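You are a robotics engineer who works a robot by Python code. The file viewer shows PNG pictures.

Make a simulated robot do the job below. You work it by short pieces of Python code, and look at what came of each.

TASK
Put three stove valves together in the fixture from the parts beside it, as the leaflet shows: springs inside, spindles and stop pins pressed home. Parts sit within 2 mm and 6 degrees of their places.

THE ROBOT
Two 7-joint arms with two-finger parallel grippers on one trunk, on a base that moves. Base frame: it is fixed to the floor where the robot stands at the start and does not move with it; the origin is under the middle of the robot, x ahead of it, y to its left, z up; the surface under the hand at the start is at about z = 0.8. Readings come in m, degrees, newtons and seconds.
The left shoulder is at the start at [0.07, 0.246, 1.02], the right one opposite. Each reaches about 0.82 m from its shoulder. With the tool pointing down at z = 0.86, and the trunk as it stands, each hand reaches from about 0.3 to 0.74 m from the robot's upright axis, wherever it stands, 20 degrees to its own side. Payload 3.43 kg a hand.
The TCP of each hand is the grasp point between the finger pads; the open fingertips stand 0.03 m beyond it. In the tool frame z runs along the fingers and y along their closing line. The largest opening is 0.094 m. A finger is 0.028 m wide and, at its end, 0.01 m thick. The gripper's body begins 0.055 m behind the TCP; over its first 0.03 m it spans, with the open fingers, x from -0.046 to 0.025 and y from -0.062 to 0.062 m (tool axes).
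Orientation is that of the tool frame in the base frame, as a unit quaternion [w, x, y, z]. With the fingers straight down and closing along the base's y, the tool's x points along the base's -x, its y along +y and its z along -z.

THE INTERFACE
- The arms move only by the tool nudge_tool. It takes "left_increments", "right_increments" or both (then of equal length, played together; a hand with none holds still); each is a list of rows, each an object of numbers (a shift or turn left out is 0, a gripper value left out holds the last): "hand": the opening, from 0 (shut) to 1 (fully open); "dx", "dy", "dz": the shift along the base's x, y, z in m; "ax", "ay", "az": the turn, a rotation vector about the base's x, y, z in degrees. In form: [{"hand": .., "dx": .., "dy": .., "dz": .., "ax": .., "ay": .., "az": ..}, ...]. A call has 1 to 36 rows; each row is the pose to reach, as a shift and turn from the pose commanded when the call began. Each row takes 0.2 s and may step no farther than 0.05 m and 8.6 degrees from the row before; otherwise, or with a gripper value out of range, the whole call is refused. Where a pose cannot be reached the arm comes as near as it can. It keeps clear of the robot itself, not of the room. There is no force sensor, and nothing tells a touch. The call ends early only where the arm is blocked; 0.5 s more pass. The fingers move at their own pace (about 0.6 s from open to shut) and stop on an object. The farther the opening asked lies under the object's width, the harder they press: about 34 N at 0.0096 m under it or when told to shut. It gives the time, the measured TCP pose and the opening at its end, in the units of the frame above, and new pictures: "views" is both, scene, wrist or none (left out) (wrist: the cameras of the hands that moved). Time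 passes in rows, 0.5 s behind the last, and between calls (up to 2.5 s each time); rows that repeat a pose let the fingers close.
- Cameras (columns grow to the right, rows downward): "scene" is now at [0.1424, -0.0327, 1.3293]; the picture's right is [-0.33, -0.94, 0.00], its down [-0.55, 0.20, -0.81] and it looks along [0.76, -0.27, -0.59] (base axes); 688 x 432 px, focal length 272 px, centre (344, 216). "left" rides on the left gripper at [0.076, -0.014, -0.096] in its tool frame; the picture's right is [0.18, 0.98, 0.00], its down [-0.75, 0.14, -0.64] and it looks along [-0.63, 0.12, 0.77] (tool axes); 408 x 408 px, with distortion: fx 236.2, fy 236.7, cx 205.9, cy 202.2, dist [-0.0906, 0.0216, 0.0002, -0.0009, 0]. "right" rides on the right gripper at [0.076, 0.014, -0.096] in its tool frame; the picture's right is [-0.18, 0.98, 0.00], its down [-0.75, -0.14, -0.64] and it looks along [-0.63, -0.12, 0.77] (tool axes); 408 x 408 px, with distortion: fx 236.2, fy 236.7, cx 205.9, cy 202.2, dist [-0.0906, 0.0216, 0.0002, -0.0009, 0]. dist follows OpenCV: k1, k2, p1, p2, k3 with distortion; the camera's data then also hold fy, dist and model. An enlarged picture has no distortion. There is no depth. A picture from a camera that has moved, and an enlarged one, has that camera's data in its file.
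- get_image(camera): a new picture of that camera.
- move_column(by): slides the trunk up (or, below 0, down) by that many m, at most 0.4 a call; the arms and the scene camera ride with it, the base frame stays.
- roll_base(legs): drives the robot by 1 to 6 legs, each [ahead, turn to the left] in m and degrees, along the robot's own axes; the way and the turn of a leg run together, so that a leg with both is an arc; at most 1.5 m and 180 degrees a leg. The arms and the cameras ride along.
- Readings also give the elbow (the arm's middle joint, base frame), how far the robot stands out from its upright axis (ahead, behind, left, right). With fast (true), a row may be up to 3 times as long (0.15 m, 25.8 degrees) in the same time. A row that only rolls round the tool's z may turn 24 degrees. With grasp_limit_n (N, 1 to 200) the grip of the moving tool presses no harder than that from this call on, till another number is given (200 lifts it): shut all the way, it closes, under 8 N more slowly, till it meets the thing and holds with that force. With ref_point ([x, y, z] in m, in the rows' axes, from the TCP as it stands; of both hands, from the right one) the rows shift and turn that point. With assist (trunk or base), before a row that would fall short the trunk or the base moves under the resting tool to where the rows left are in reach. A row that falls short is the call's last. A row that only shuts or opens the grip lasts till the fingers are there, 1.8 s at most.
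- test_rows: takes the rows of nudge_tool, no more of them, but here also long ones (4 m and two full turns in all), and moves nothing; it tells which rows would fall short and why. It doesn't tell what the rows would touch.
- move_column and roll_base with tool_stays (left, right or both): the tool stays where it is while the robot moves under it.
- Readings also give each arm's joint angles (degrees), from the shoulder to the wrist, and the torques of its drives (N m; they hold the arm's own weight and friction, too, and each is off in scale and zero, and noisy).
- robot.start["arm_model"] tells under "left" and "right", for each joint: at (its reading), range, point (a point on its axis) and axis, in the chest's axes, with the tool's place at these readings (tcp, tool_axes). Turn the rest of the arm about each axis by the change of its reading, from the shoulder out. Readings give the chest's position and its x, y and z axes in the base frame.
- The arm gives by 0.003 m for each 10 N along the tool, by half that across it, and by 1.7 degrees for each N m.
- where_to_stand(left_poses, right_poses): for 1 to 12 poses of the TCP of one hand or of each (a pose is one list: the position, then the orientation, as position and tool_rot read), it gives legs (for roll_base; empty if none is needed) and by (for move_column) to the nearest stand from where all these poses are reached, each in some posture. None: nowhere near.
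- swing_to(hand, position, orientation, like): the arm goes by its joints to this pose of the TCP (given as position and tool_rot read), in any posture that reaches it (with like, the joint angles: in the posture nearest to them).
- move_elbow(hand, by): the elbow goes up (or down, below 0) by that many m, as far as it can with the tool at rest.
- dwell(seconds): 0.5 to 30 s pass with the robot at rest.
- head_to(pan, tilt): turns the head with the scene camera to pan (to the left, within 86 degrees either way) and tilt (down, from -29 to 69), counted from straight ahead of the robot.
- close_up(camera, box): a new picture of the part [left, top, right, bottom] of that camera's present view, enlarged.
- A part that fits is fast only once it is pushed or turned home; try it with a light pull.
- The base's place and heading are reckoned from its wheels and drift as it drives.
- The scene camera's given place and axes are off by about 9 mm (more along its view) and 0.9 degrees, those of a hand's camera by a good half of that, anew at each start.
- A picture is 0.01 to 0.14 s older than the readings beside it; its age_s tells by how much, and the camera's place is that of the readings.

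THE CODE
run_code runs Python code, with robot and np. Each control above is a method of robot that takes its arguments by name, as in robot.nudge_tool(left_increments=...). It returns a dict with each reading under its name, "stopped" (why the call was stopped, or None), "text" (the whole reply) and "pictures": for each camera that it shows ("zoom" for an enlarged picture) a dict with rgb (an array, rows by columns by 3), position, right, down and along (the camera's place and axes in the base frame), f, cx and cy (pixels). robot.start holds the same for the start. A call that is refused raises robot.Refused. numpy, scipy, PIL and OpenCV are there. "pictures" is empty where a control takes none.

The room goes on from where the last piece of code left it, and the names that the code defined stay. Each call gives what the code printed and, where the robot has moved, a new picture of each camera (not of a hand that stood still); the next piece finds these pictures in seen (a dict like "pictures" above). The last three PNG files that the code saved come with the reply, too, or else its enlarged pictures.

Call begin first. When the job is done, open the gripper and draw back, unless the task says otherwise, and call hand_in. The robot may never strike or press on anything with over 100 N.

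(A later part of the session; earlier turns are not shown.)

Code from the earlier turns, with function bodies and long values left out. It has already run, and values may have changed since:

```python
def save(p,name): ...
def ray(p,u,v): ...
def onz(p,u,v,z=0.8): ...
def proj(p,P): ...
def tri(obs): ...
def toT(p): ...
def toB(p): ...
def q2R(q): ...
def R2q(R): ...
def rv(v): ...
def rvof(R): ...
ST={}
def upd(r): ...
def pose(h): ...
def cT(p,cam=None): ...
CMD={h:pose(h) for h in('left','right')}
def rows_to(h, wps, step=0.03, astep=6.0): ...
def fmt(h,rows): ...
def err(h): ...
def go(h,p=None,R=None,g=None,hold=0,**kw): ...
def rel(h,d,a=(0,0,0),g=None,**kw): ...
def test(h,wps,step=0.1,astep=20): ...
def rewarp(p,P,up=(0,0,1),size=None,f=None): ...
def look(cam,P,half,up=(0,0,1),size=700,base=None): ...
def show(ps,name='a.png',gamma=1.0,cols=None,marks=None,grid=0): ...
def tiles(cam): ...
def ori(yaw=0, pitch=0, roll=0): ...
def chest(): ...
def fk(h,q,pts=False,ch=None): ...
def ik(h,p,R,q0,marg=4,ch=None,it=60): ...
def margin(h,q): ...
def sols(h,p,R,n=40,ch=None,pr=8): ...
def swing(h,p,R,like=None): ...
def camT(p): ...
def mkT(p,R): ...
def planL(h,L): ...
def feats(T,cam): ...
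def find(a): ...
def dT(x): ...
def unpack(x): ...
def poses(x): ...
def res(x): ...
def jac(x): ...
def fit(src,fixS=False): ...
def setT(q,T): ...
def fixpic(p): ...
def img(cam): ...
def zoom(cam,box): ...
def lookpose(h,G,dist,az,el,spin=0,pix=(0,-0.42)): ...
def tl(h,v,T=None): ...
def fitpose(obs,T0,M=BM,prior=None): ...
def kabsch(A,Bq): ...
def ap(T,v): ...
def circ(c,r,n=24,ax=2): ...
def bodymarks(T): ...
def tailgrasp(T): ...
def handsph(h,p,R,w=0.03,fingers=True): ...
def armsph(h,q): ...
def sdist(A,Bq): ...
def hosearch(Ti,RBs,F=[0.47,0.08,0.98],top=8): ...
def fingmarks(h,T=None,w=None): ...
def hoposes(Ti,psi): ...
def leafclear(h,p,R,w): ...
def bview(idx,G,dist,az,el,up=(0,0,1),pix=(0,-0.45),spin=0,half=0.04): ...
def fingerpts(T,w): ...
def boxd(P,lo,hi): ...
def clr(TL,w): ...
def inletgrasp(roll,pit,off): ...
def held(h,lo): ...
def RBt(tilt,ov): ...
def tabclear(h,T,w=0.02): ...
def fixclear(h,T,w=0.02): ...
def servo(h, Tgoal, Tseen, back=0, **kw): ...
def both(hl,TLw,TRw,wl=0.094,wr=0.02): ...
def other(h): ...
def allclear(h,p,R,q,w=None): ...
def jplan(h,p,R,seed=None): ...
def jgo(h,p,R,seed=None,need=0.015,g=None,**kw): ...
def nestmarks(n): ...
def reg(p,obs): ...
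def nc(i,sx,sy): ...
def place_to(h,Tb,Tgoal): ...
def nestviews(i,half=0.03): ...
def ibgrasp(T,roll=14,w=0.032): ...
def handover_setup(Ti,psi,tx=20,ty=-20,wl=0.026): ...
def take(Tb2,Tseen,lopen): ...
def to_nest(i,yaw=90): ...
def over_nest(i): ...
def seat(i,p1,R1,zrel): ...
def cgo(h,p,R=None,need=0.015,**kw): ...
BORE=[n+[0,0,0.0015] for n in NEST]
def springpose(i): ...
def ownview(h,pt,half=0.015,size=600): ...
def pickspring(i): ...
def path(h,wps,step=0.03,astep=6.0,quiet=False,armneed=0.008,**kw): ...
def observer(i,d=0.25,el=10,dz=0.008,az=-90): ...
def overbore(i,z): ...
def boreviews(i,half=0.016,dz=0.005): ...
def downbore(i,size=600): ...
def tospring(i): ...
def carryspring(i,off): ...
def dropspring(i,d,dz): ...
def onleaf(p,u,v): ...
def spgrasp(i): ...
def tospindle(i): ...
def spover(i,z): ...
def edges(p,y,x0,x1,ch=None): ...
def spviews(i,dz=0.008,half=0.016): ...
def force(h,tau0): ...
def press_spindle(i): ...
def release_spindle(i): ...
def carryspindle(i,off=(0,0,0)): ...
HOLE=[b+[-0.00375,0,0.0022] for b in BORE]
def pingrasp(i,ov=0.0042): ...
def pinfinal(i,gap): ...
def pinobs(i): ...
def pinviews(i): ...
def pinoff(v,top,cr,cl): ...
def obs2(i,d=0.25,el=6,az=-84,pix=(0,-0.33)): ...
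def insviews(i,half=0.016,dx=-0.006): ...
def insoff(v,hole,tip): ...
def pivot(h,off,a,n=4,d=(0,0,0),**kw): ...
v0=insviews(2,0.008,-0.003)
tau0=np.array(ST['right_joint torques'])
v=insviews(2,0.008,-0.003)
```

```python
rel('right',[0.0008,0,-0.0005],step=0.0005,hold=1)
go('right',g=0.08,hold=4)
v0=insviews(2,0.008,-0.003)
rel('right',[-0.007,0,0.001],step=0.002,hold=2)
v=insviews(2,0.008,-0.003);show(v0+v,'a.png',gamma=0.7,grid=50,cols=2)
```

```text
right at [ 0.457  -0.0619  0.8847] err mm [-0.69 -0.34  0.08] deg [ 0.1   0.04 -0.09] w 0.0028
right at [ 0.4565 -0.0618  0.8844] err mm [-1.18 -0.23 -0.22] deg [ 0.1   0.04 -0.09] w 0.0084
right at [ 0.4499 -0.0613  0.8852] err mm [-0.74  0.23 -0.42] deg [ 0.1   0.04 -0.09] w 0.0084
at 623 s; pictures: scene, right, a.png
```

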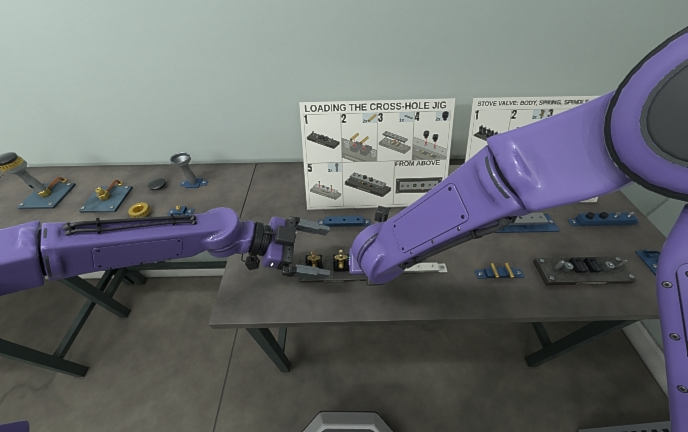

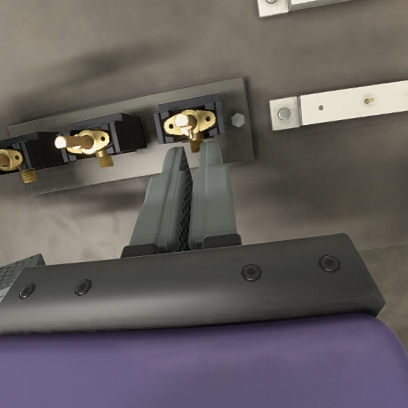

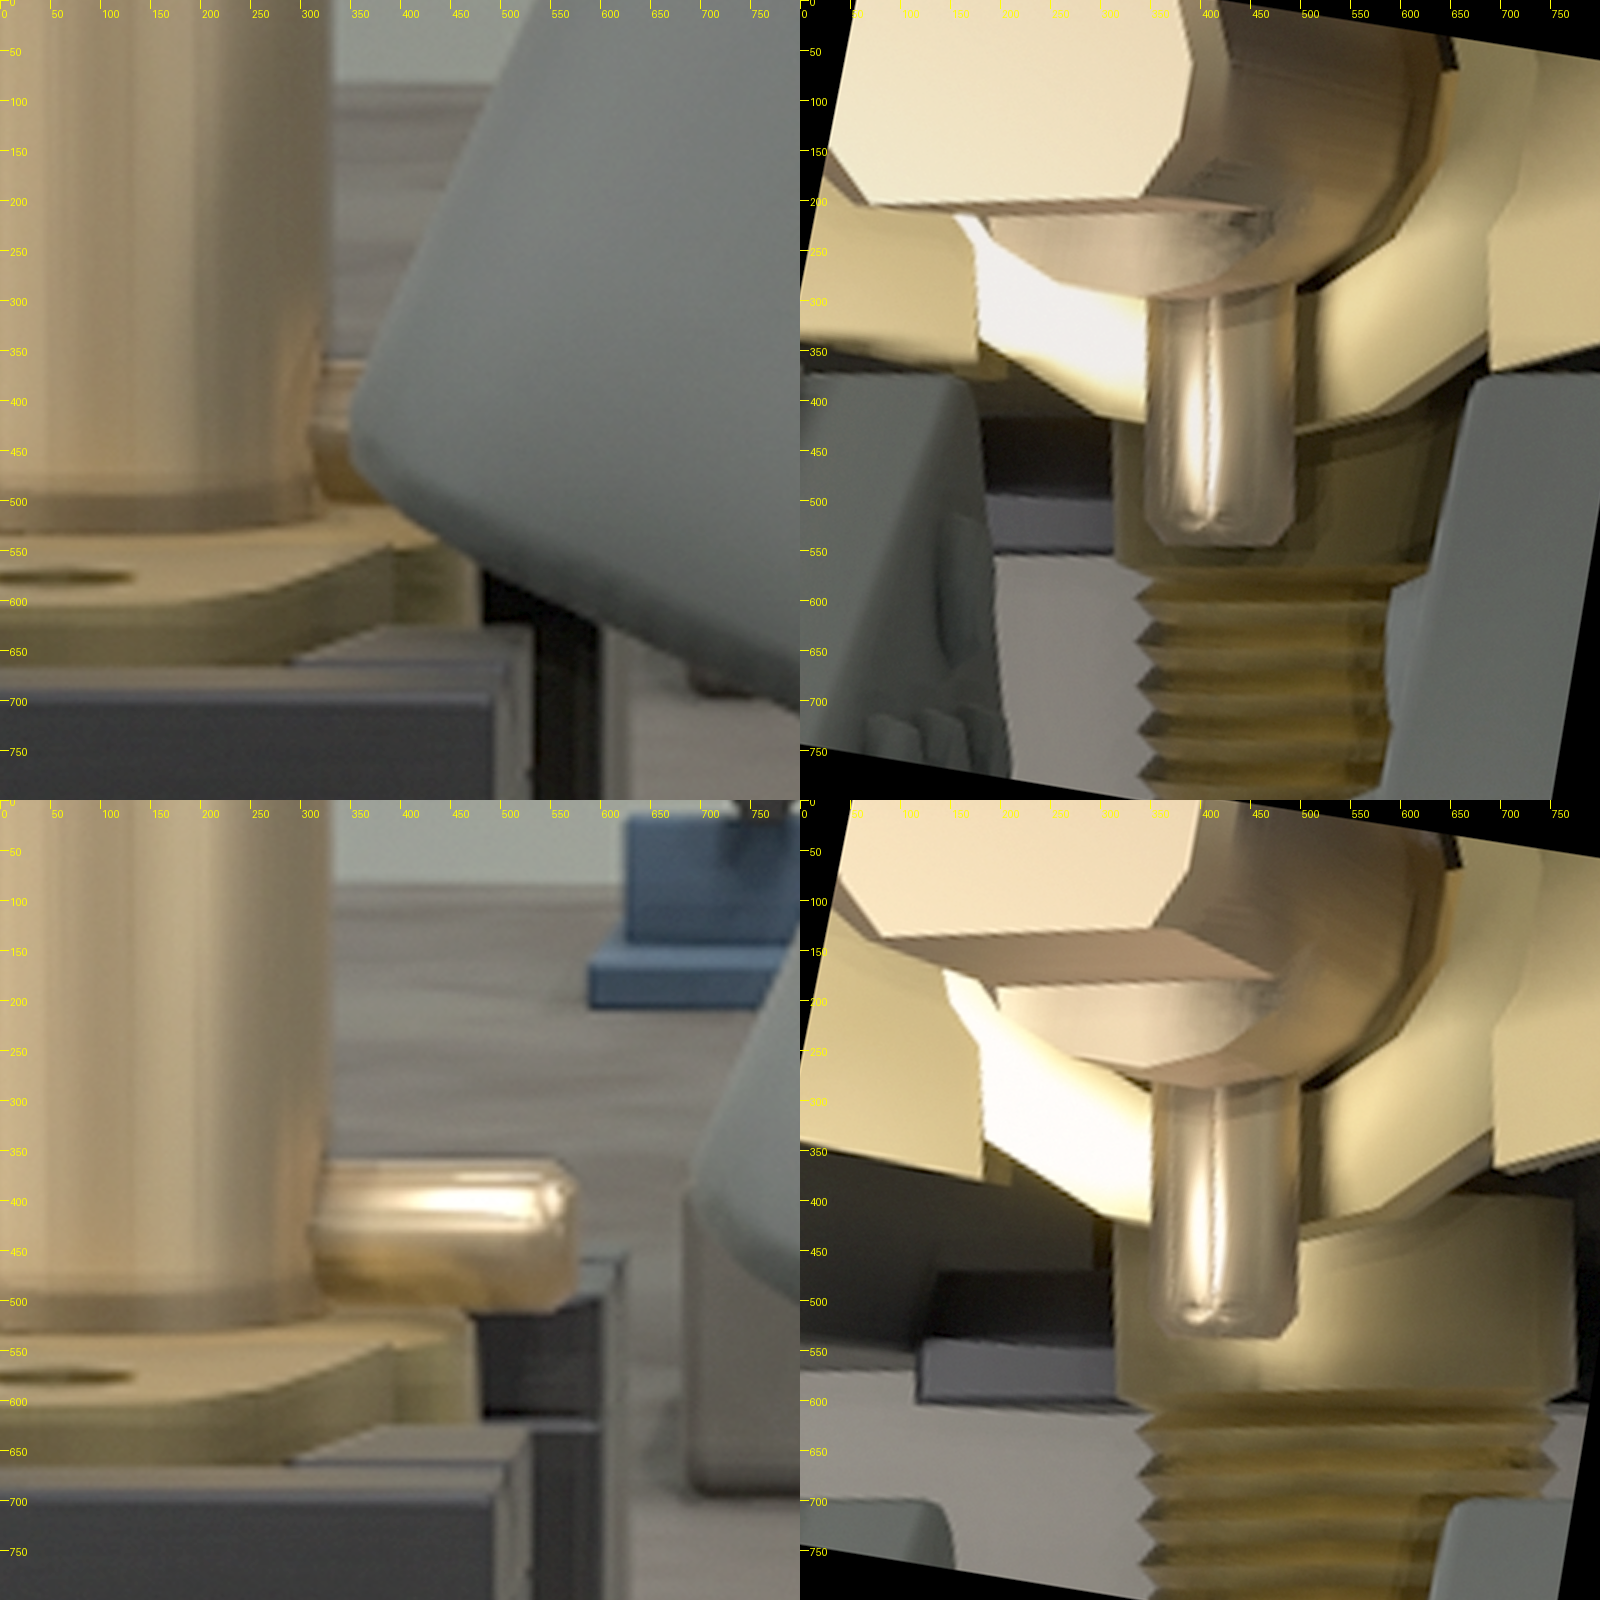

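```python
import types
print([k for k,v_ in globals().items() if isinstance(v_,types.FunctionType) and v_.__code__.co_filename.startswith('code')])
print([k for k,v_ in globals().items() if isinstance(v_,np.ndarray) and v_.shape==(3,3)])
a=look('left',BORE[2]+[0,0,0.008],0.025,size=900);b=look('right',BORE[2],0.02,up=(1,0,0),size=900)
show([a,b],'a.png',gamma=0.7,grid=50)
```

```text
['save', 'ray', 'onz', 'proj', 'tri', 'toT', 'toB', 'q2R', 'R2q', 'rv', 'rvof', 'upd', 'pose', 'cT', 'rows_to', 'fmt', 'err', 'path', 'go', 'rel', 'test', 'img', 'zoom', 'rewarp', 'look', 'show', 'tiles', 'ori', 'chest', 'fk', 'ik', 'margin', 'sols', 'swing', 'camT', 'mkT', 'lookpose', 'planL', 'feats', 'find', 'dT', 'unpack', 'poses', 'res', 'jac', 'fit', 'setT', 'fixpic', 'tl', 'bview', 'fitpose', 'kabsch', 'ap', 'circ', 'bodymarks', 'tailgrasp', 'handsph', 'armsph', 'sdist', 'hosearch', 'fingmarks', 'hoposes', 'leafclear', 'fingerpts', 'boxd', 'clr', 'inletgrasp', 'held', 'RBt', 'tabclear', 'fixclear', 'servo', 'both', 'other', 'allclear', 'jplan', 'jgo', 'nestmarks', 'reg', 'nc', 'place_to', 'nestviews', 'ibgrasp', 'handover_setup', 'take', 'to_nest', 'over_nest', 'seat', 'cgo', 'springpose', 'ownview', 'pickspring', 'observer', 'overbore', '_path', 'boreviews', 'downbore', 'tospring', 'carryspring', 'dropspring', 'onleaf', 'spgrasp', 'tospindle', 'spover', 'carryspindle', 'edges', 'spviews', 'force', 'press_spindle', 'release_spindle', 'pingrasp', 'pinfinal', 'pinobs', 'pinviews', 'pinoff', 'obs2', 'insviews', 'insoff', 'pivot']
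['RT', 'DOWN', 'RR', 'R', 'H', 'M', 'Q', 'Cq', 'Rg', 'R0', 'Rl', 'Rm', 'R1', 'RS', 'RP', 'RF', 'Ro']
at 623 s; pictures: a.png
```

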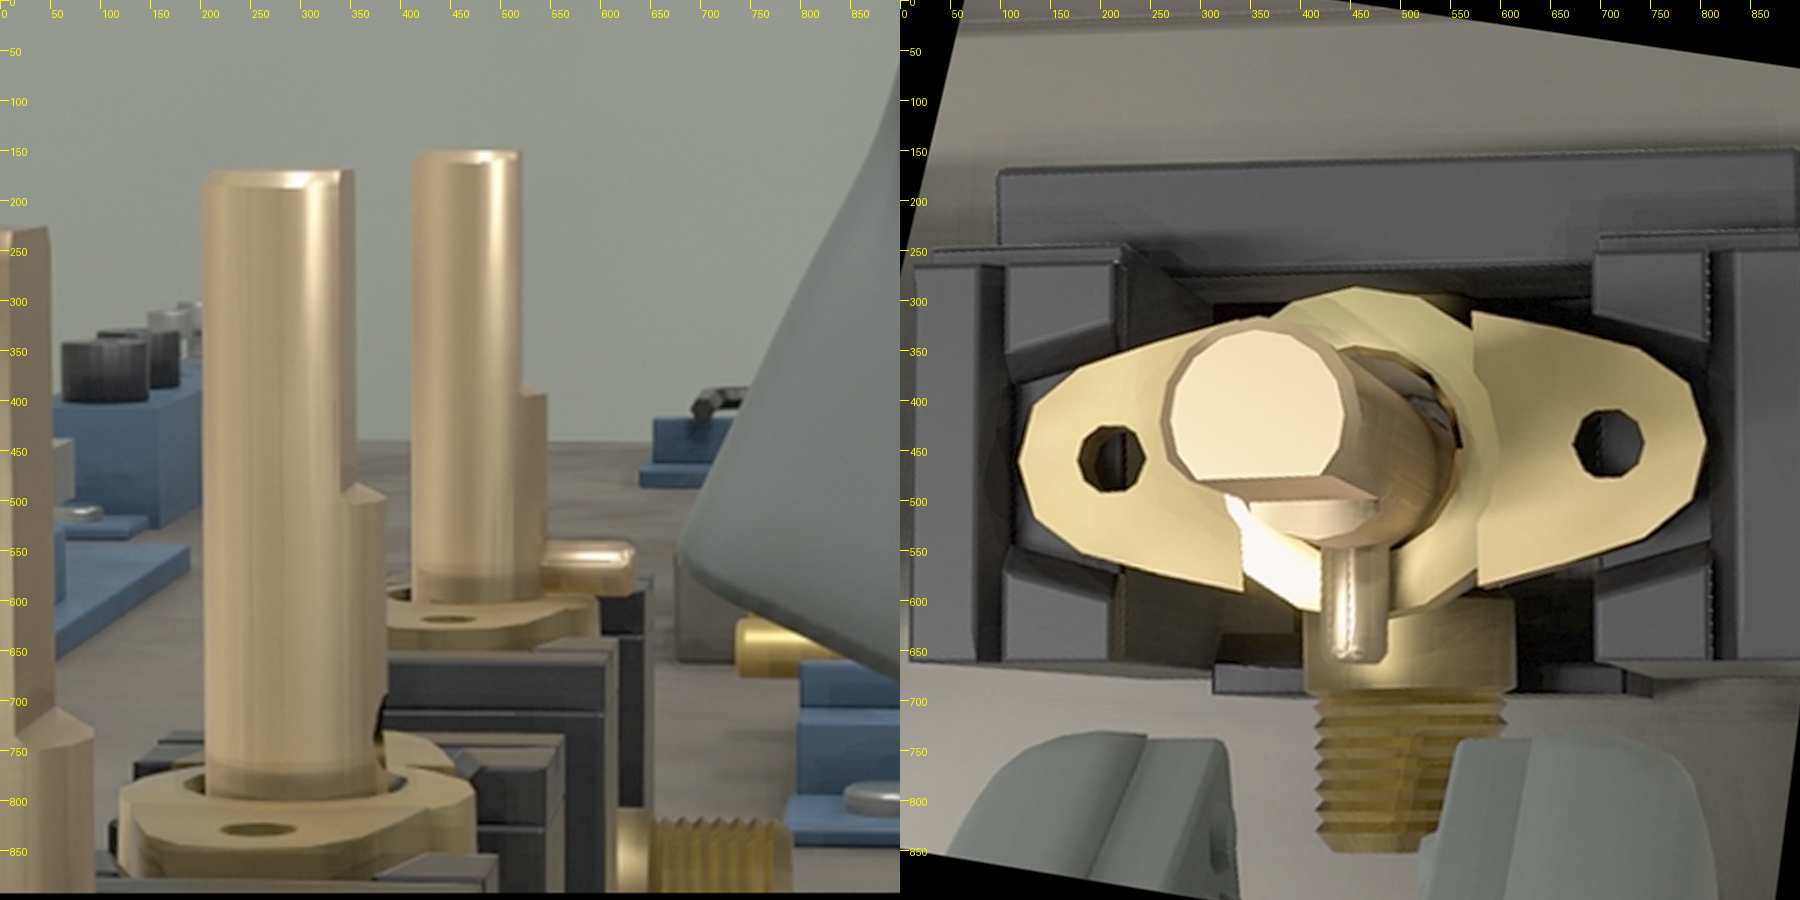

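```python
RV=ori(0,10)@rv([0,0,180])
SPX=np.array([0.4875,-0.0615,0.8625])
def spg(P,z=0.018): return P+[0,0,z]-RV@np.array([0,0,0.022])
rel('right',[0,0,0.032],g=0.16,step=0.01)
go('right',spg(SPX,0.040),RV,step=0.012,hold=1)
go('right',spg(SPX,0.018),RV,step=0.005,hold=1)
print(ST['right_joint angles'])
a=look('left',BORE[2]+[0,0,0.008],0.02,size=800);b=look('right',BORE[2]+[0,0,0.008],0.016,size=800)
show([a,b],'a.png',gamma=0.7,grid=50)
```

```text
right at [ 0.4514 -0.0619  0.9175] err mm [ 0.78 -0.32 -0.12] deg [0.07 0.04 0.02] w 0.0153
right at [ 0.4828 -0.0605  0.9243] err mm [-0.84  1.02  0.13] deg [-0.15 -0.2  -0.12] w 0.0153
right at [ 0.4836 -0.0623  0.9026] err mm [-0.06 -0.82  0.43] deg [-0.1  -0.32 -0.16] w 0.0153
[128.2, 7.7, 40.1, 103.6, -50.6, -50.3, -96.9]
at 627 s; pictures: scene, right, a.png
```

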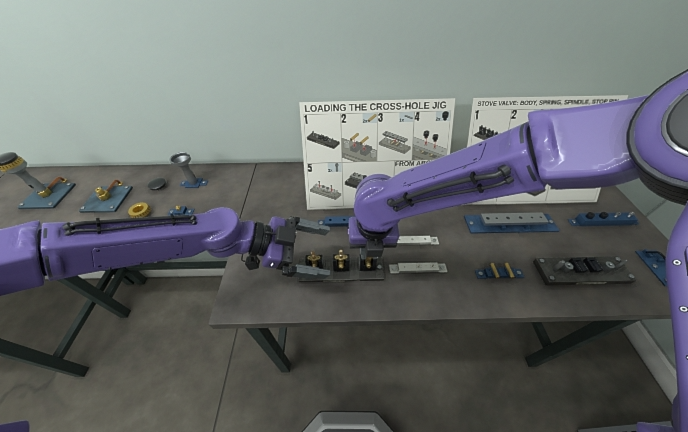

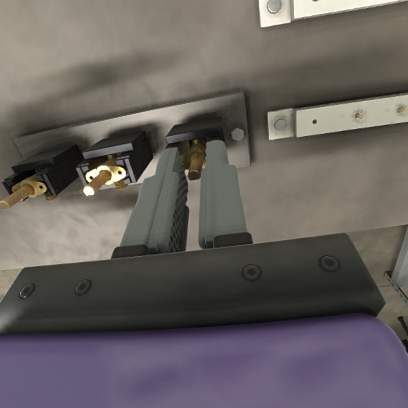

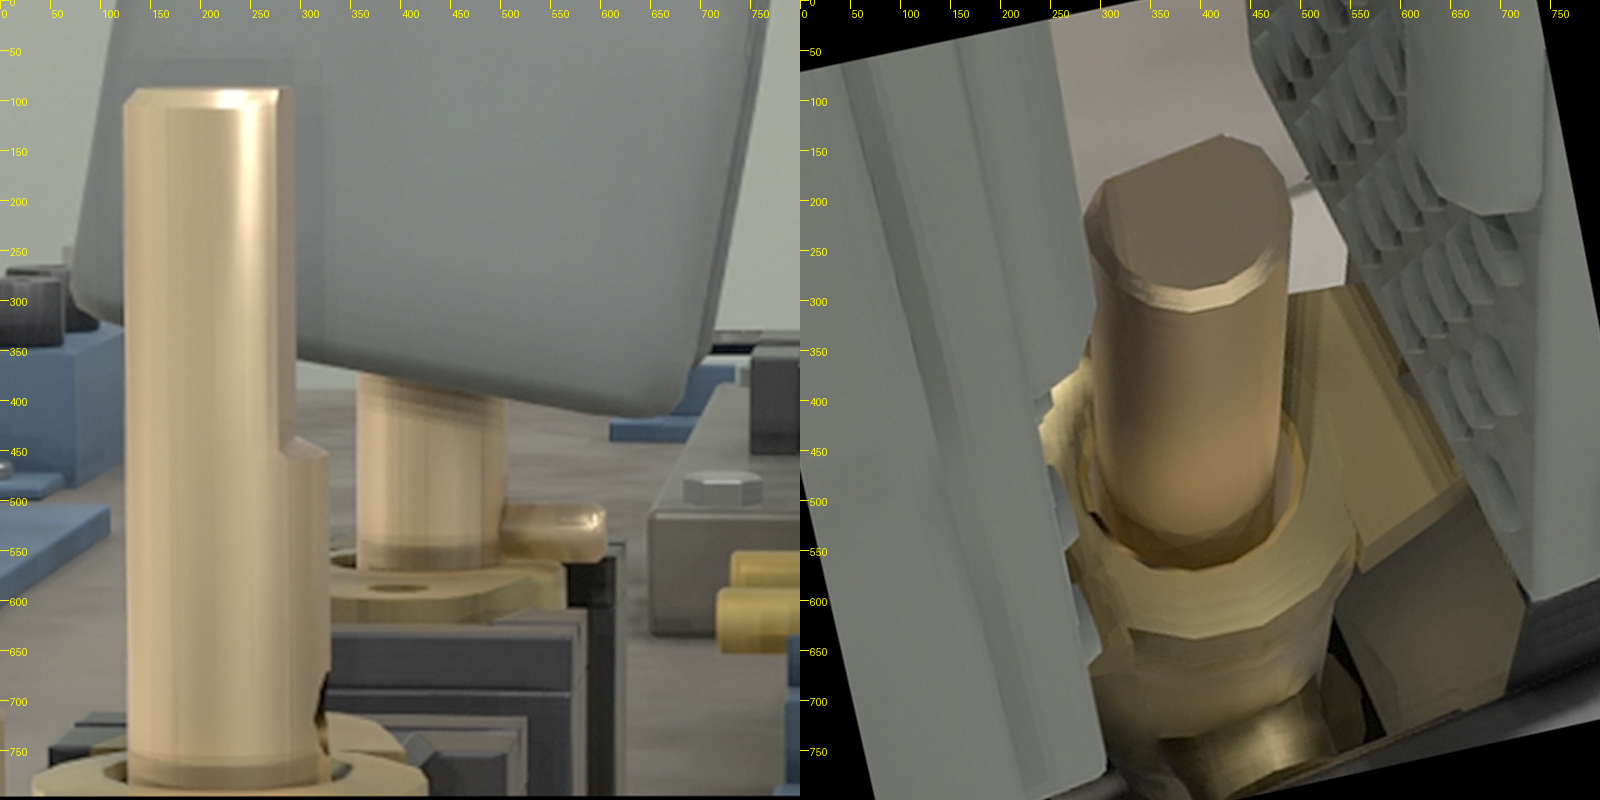

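```python
go('right',g=0,hold=6,grasp_limit_n=20)
sv=lambda i=2: look('left',HOLE[i]+[0.001,0,-0.001],0.010,size=660)
vv=[sv()]
rel('right',[0,0,0.0016],step=0.0006,hold=2);vv.append(sv())
rel('right',[0,0,-0.0016],step=0.0006,hold=2);vv.append(sv())
show(vv,'a.png',gamma=0.7,grid=50)
```

```text
right at [ 0.4838 -0.0612  0.9024] err mm [0.17 0.3  0.23] deg [-0.1  -0.32 -0.16] w 0.0065
right at [ 0.4839 -0.0618  0.9026] err mm [ 0.26 -0.28 -1.17] deg [-0.1  -0.32 -0.16] w 0.0065
right at [ 0.4831 -0.0614  0.9029] err mm [-0.56  0.07  0.73] deg [-0.1  -0.32 -0.16] w 0.0065
at 631 s; pictures: scene, right, a.png
```

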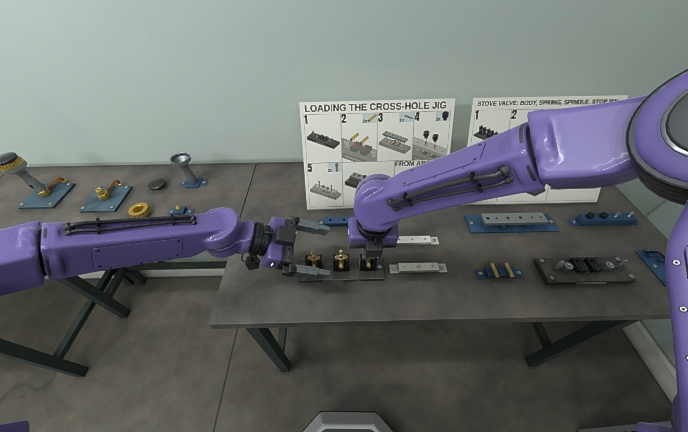

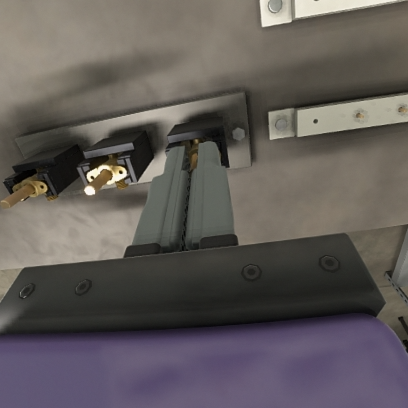

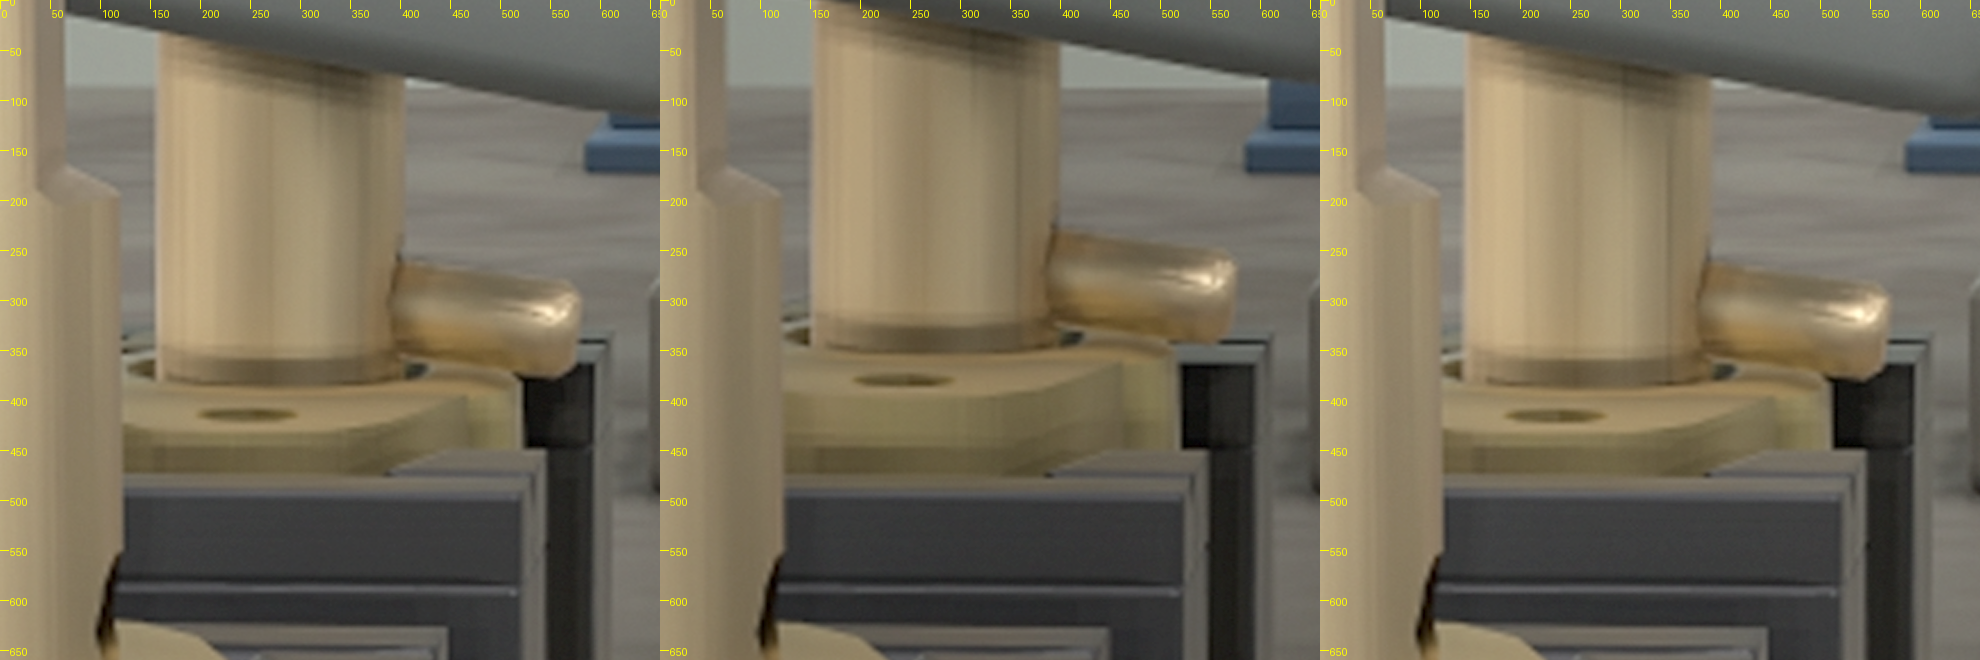

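```python
t0=np.array(ST['right_joint torques']);vv=[];tot=0
for k in range(4):
    rel('right',[0,0,-0.0013],step=0.0007,hold=1,quiet=True);tot+=0.0013;f=force('right',t0);e=err('right')[0];print(round(tot,4),f.round(1),e.round(1))
    if f[2]>9 or e[2]>4: break
vv.append(sv())
rel('right',[0,0,e[2]/1000-0.0003],step=0.0007,hold=2);vv.append(sv())
go('right',g=0.16,hold=4)
rel('right',[0,0,0.024],step=0.006,hold=1);vv.append(sv())
show(vv,'a.png',gamma=0.7,grid=50)
```

```text
0.0013 [ 0.4 -0.1  1.8] [-0.6  0.1  2. ]
0.0026 [ 0.3 -0.3  4.2] [-0.6  0.1  3.2]
0.0039 [0.7 0.9 8.2] [-0.8  0.   4.5]
right at [ 0.4831 -0.0616  0.9029] err mm [-0.57 -0.07  0.4 ] deg [-0.04 -0.16 -0.11] w 0.0065
right at [ 0.4833 -0.0614  0.9028] err mm [-0.42  0.06  0.3 ] deg [-0.04 -0.16 -0.11] w 0.0152
right at [ 0.4821 -0.0613  0.9254] err mm [-1.61  0.23 -1.1 ] deg [-0.04 -0.16 -0.11] w 0.0152
at 638 s; pictures: scene, right, a.png
```

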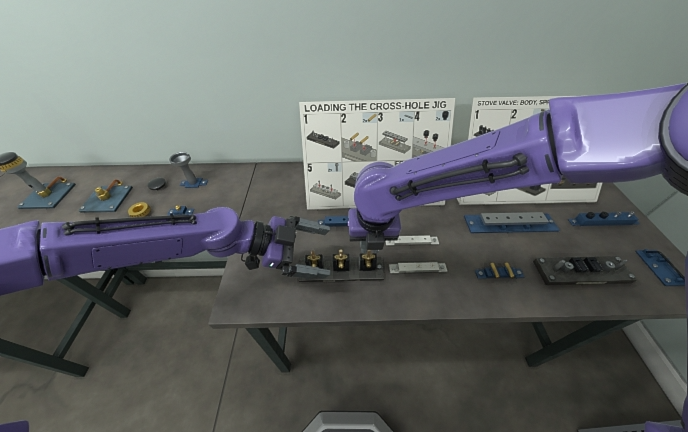

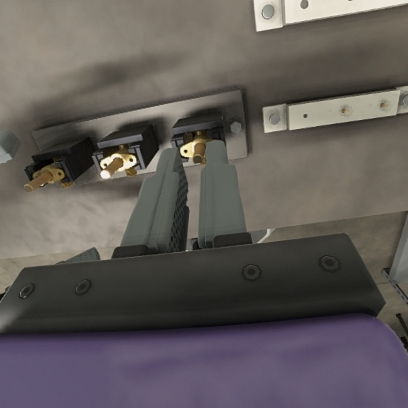

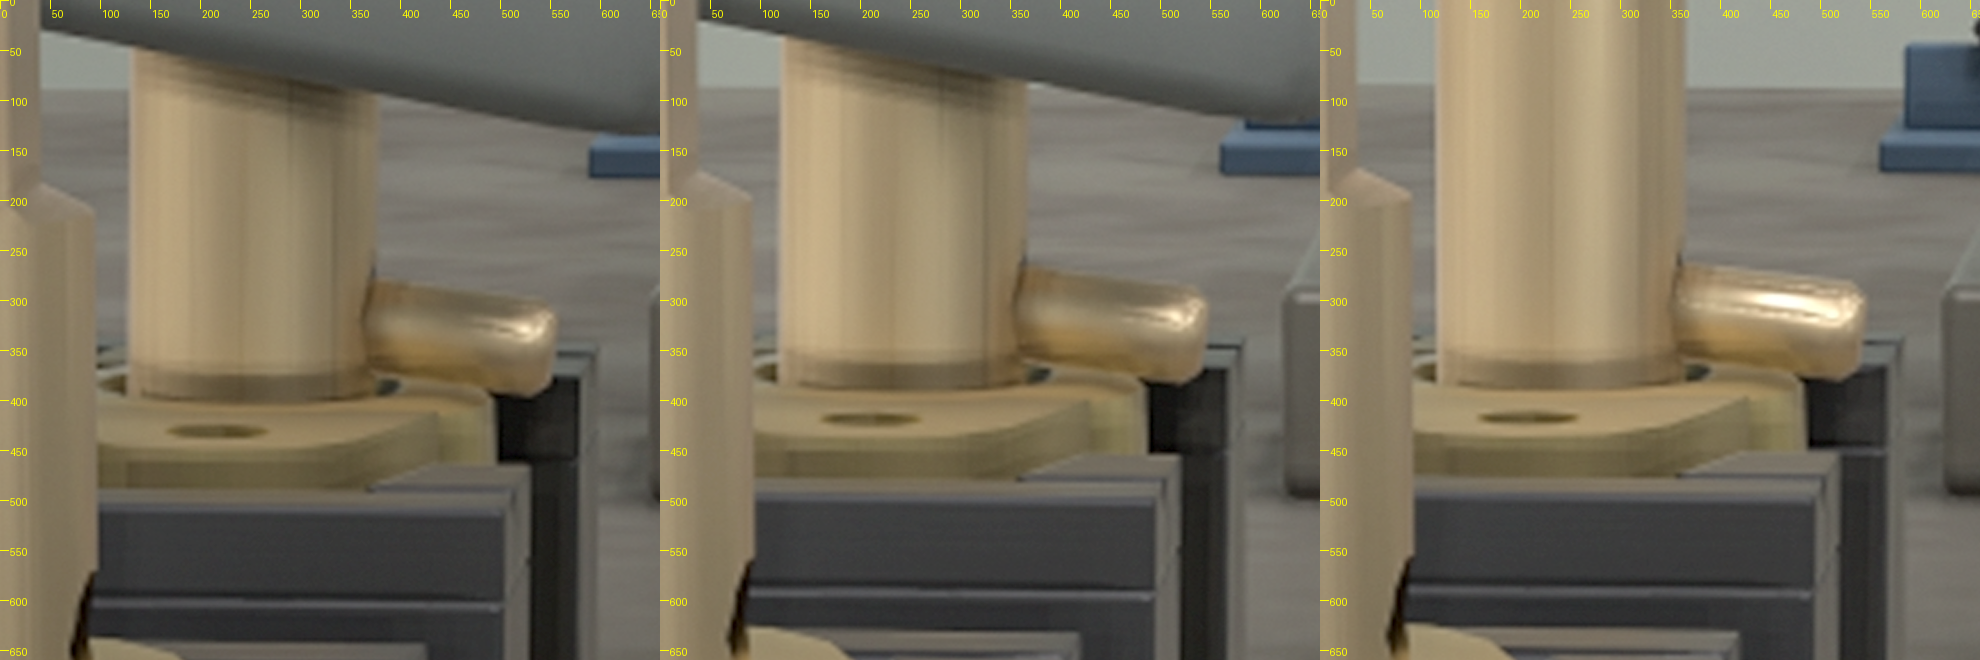

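```python
RQ=ori(90,0)
BX=[np.array([0.4878,0.0695,0.8625]),np.array([0.4878,0.0036,0.8625]),np.array([0.4879,-0.0613,0.8625])]
def plier(i,h): return BX[i]+[-0.0018,0,0.030+h]
rel('right',[0,0,0.012],step=0.01)
w,c=jplan('right',plier(2,0.040),RQ)
jgo('right',plier(2,0.040),RQ,g=0.22,need=0.005)
go('right',plier(2,0.005),RQ,step=0.006,hold=2)
print(ST['right_joint angles'])
def plviews(i,half=0.016): return [look('left',BX[i]+[-0.002,0,0.002],half,size=800),look('right',BX[i]+[-0.002,0,0.002],half,size=800)]
v=plviews(2);show(v,'a.png',gamma=0.7,grid=50)
```

```text
right at [ 0.4826 -0.0623  0.9381] err mm [-1.13 -0.81 -0.4 ] deg [-0.04 -0.16 -0.11] w 0.0152
plan [136.  -3.  31.  95. -11. -55. -34.] clear arm,table,fix,leaf,rack [0.064 0.098 0.01  0.215 0.137]
plan [136.  -3.  31.  95. -11. -55. -34.] clear arm,table,fix,leaf,rack [0.064 0.098 0.01  0.215 0.137]
right at [ 0.4863 -0.0622  0.9331] err mm [ 0.15 -0.88  0.6 ] deg [-0.15 -0.06 -0.06] w 0.0201
right at [ 0.4868 -0.0618  0.8972] err mm [ 0.75 -0.5  -0.3 ] deg [ 0.    0.   -0.16] w 0.0201
[132.6, -5.7, 28.2, 94.8, -12.1, -50.0, -35.8]
at 645 s; pictures: scene, right, a.png
```

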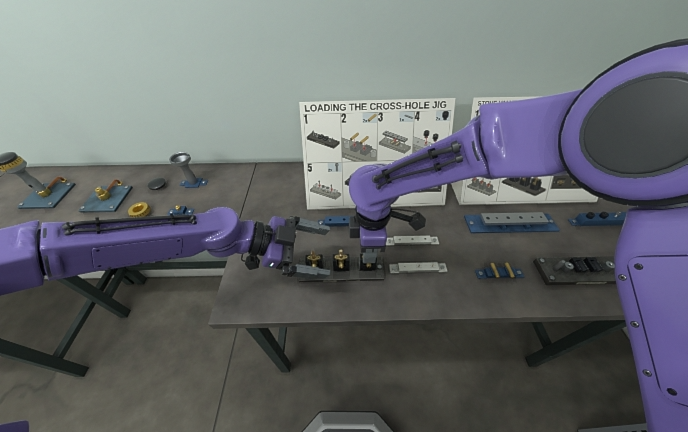

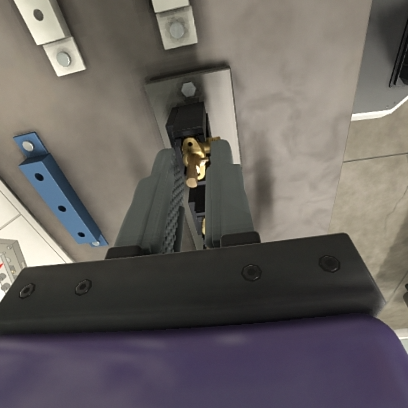

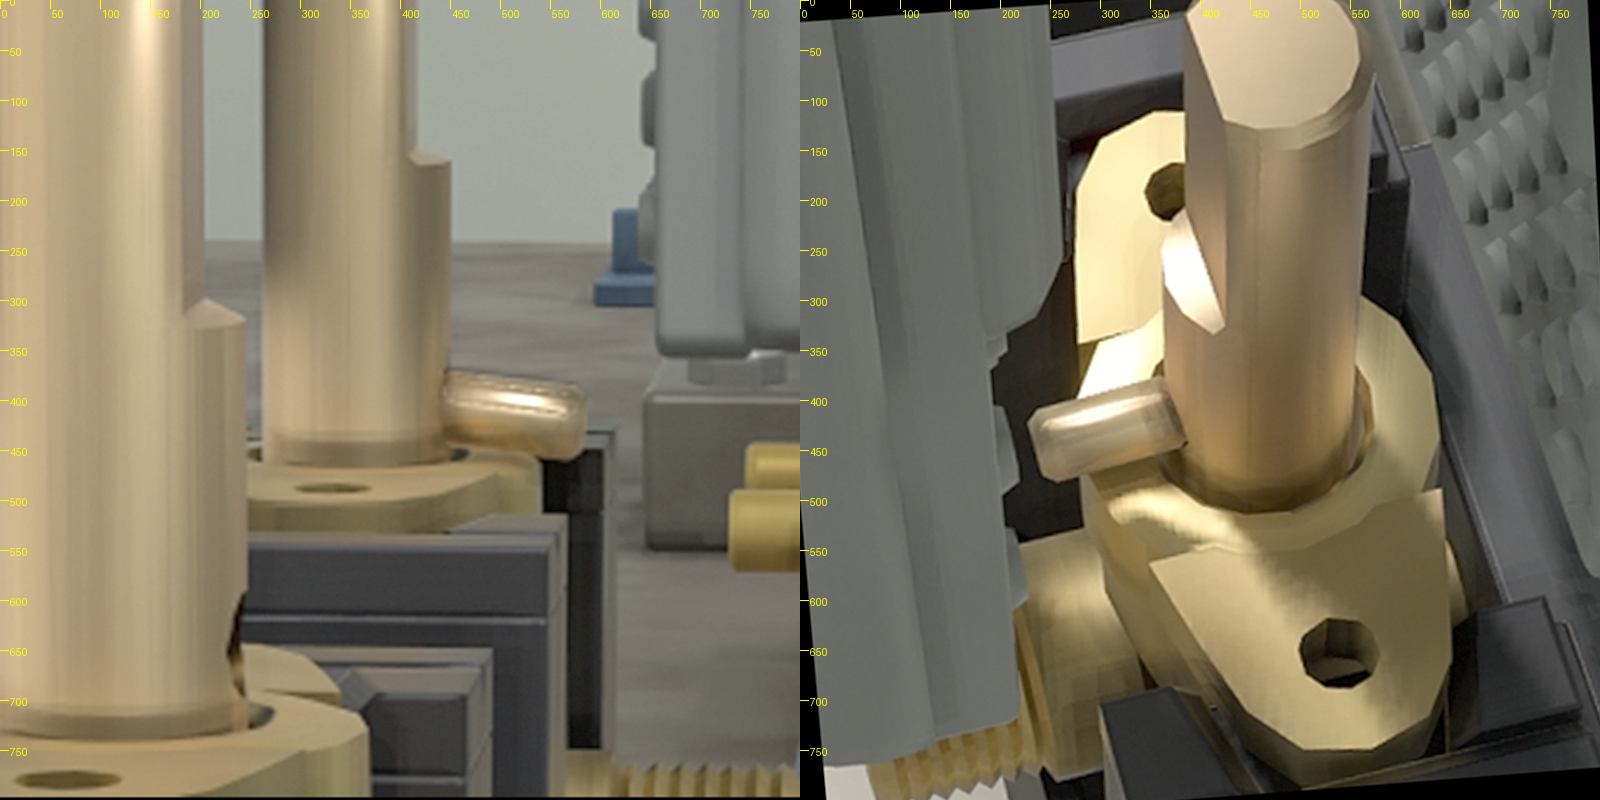

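```python
rel('right',[0.0018,0,-0.0043],step=0.001,hold=2)
v=plviews(2,0.012);show(v,'a.png',gamma=0.7,grid=50)
```

```text
right at [ 0.488  -0.062   0.8927] err mm [ 0.14 -0.67 -0.5 ] deg [-0.05 -0.1  -0.16] w 0.0201
at 646 s; pictures: scene, right, a.png
```

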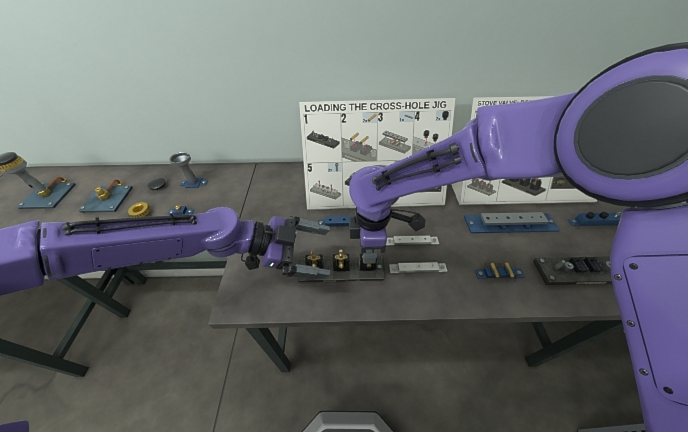

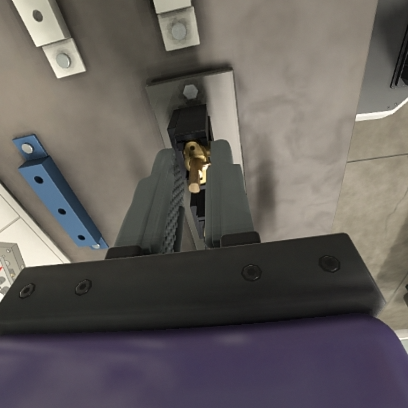

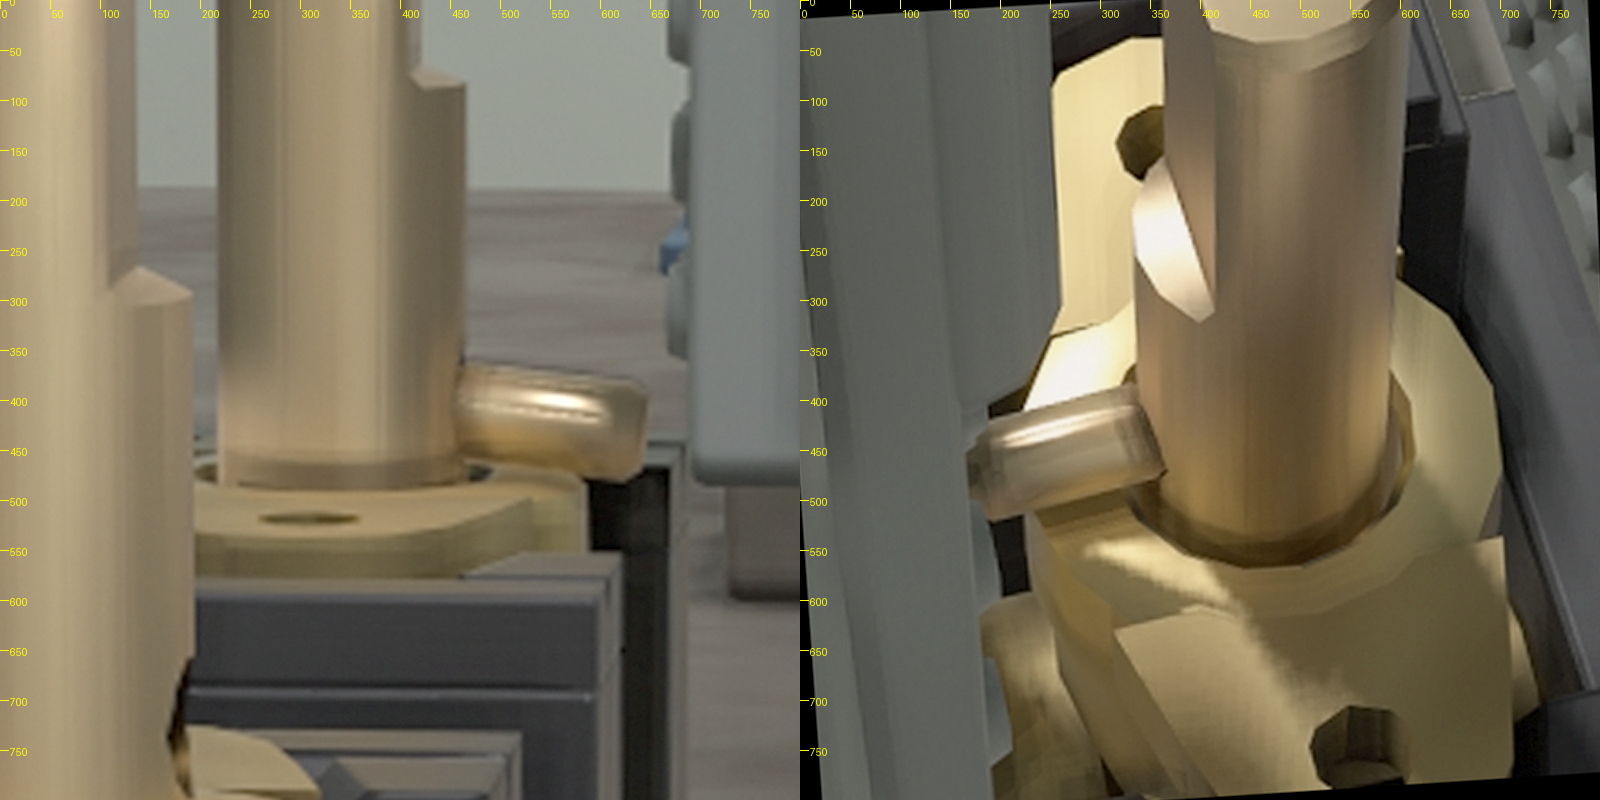

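```python
p0,R0=CMD['right']
path('right',[(p0+[0.0014,0,-0.0006],R0,None,1),(p0+[0.0029,0,0.0001],R0,None,2)],step=0.0004)
v=plviews(2,0.012);show(v,'a.png',gamma=0.7,grid=50)
```

```text
right at [ 0.4913 -0.0606  0.893 ] err mm [ 0.54  0.7  -0.3 ] deg [-0.05 -0.1  -0.16] w 0.0201
at 649 s; pictures: scene, a.png
```

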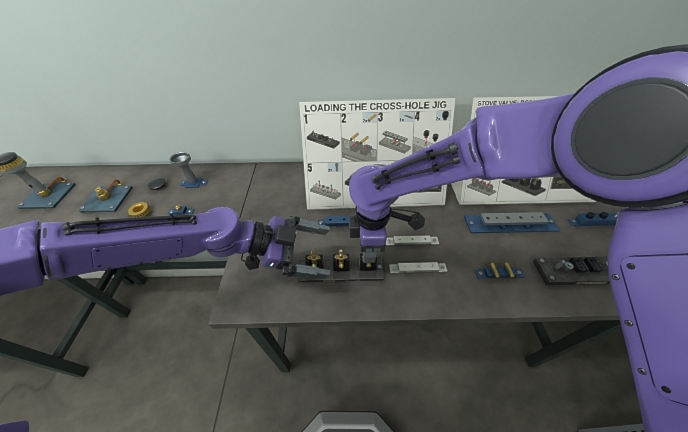

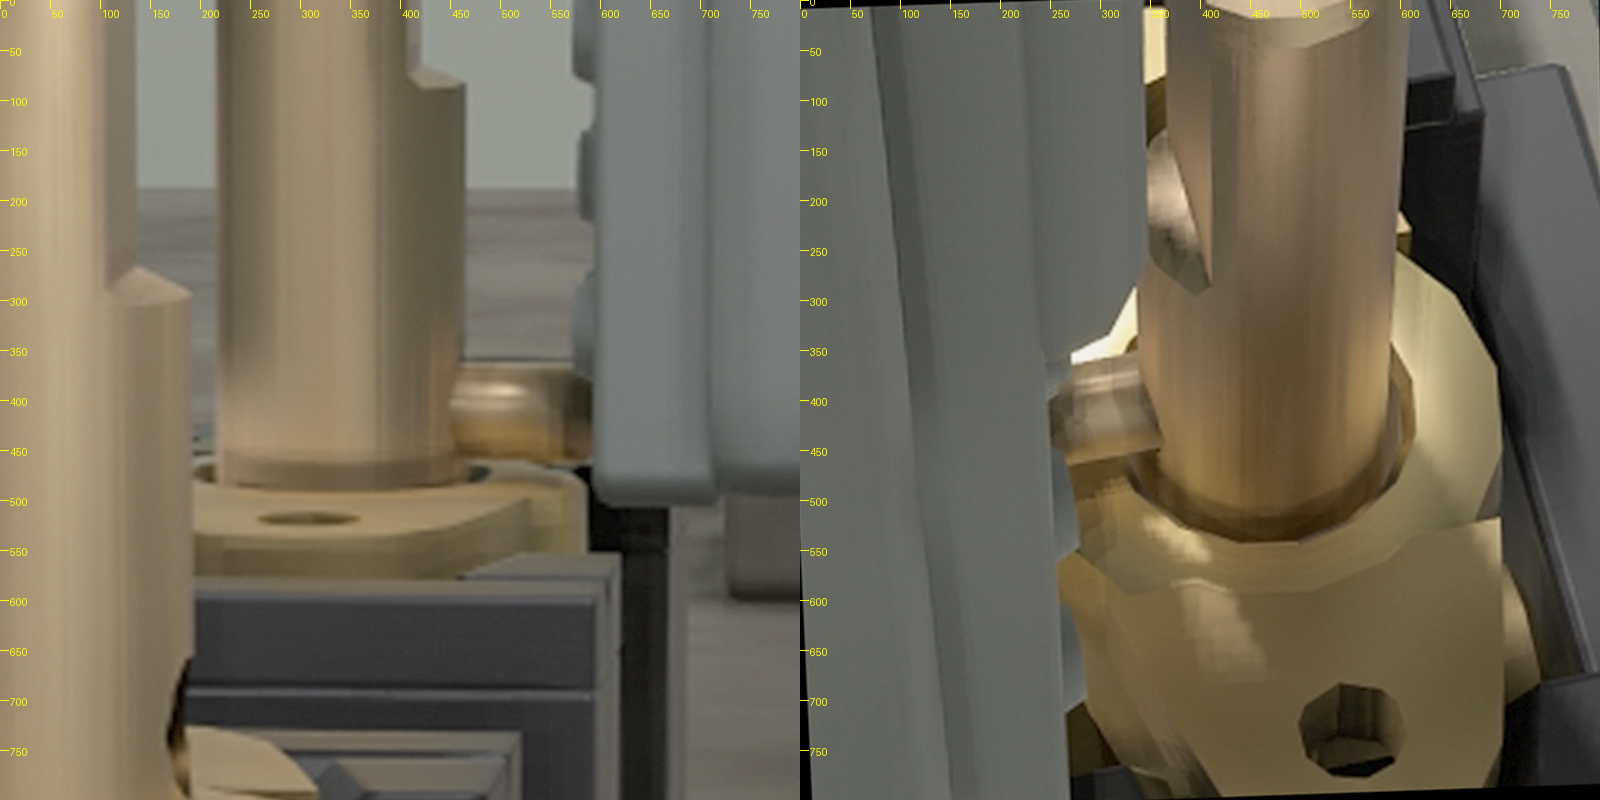

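```python
rel('right',[-0.0040,0,0.0005],step=0.001,hold=1)
go('right',g=0.145,hold=4,grasp_limit_n=6)
v=plviews(2,0.012);show(v,'a.png',gamma=0.7,grid=50)
```

```text
right at [ 0.4878 -0.0617  0.8942] err mm [ 0.98 -0.36  0.4 ] deg [-0.05 -0.1  -0.16] w 0.0201
right at [ 0.4873 -0.0614  0.894 ] err mm [ 0.51 -0.11  0.2 ] deg [ 0.    0.   -0.16] w 0.0133
at 652 s; pictures: scene, right, a.png
```

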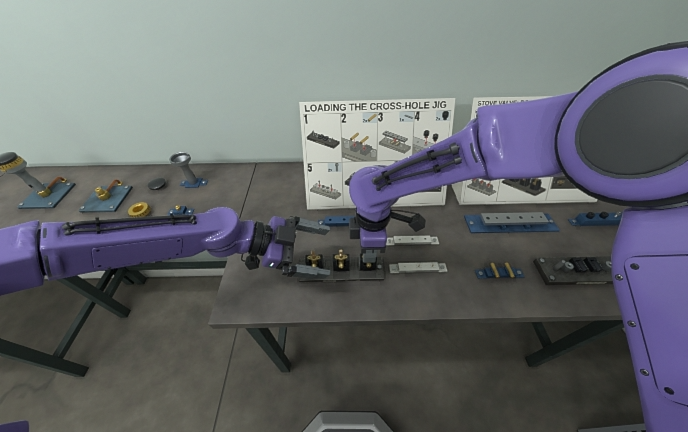

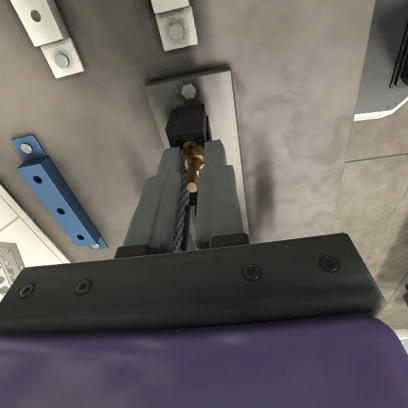

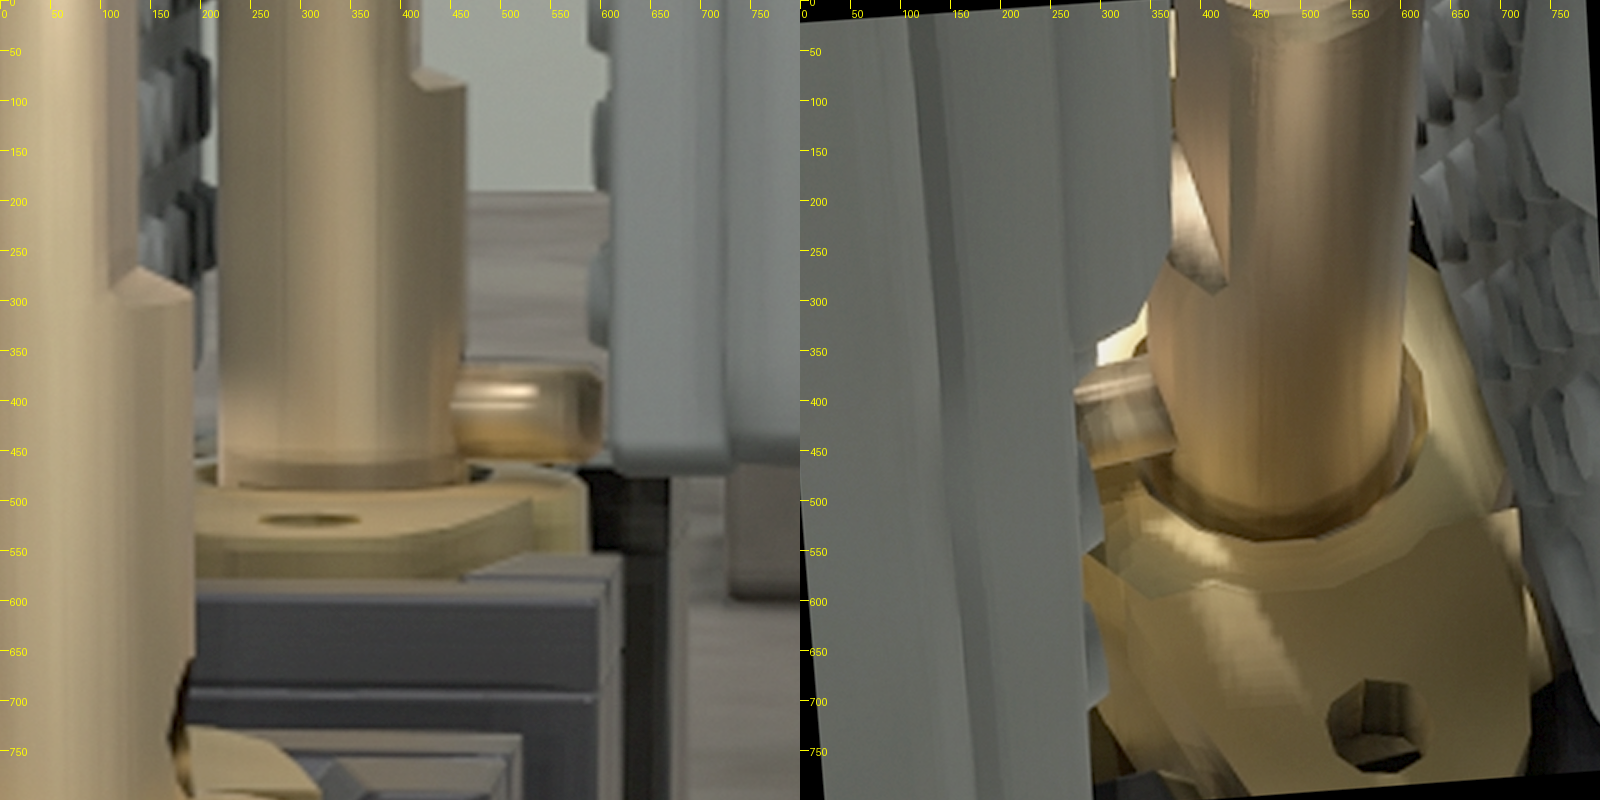

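```python
rel('right',[-0.0003,0,-0.0003],step=0.001,hold=1)
v0=plviews(2,0.012)
go('right',g=0.08,hold=7,grasp_limit_n=6)
v=plviews(2,0.012);show(v0+v,'a.png',gamma=0.7,grid=50,cols=2)
```

```text
right at [ 0.4873 -0.0614  0.894 ] err mm [ 0.81 -0.11  0.5 ] deg [ 0.    0.   -0.16] w 0.0133
right at [ 0.4851 -0.0618  0.8929] err mm [-1.35 -0.51 -0.6 ] deg [ 0.    0.   -0.16] w 0.0104
at 654 s; pictures: scene, a.png
```

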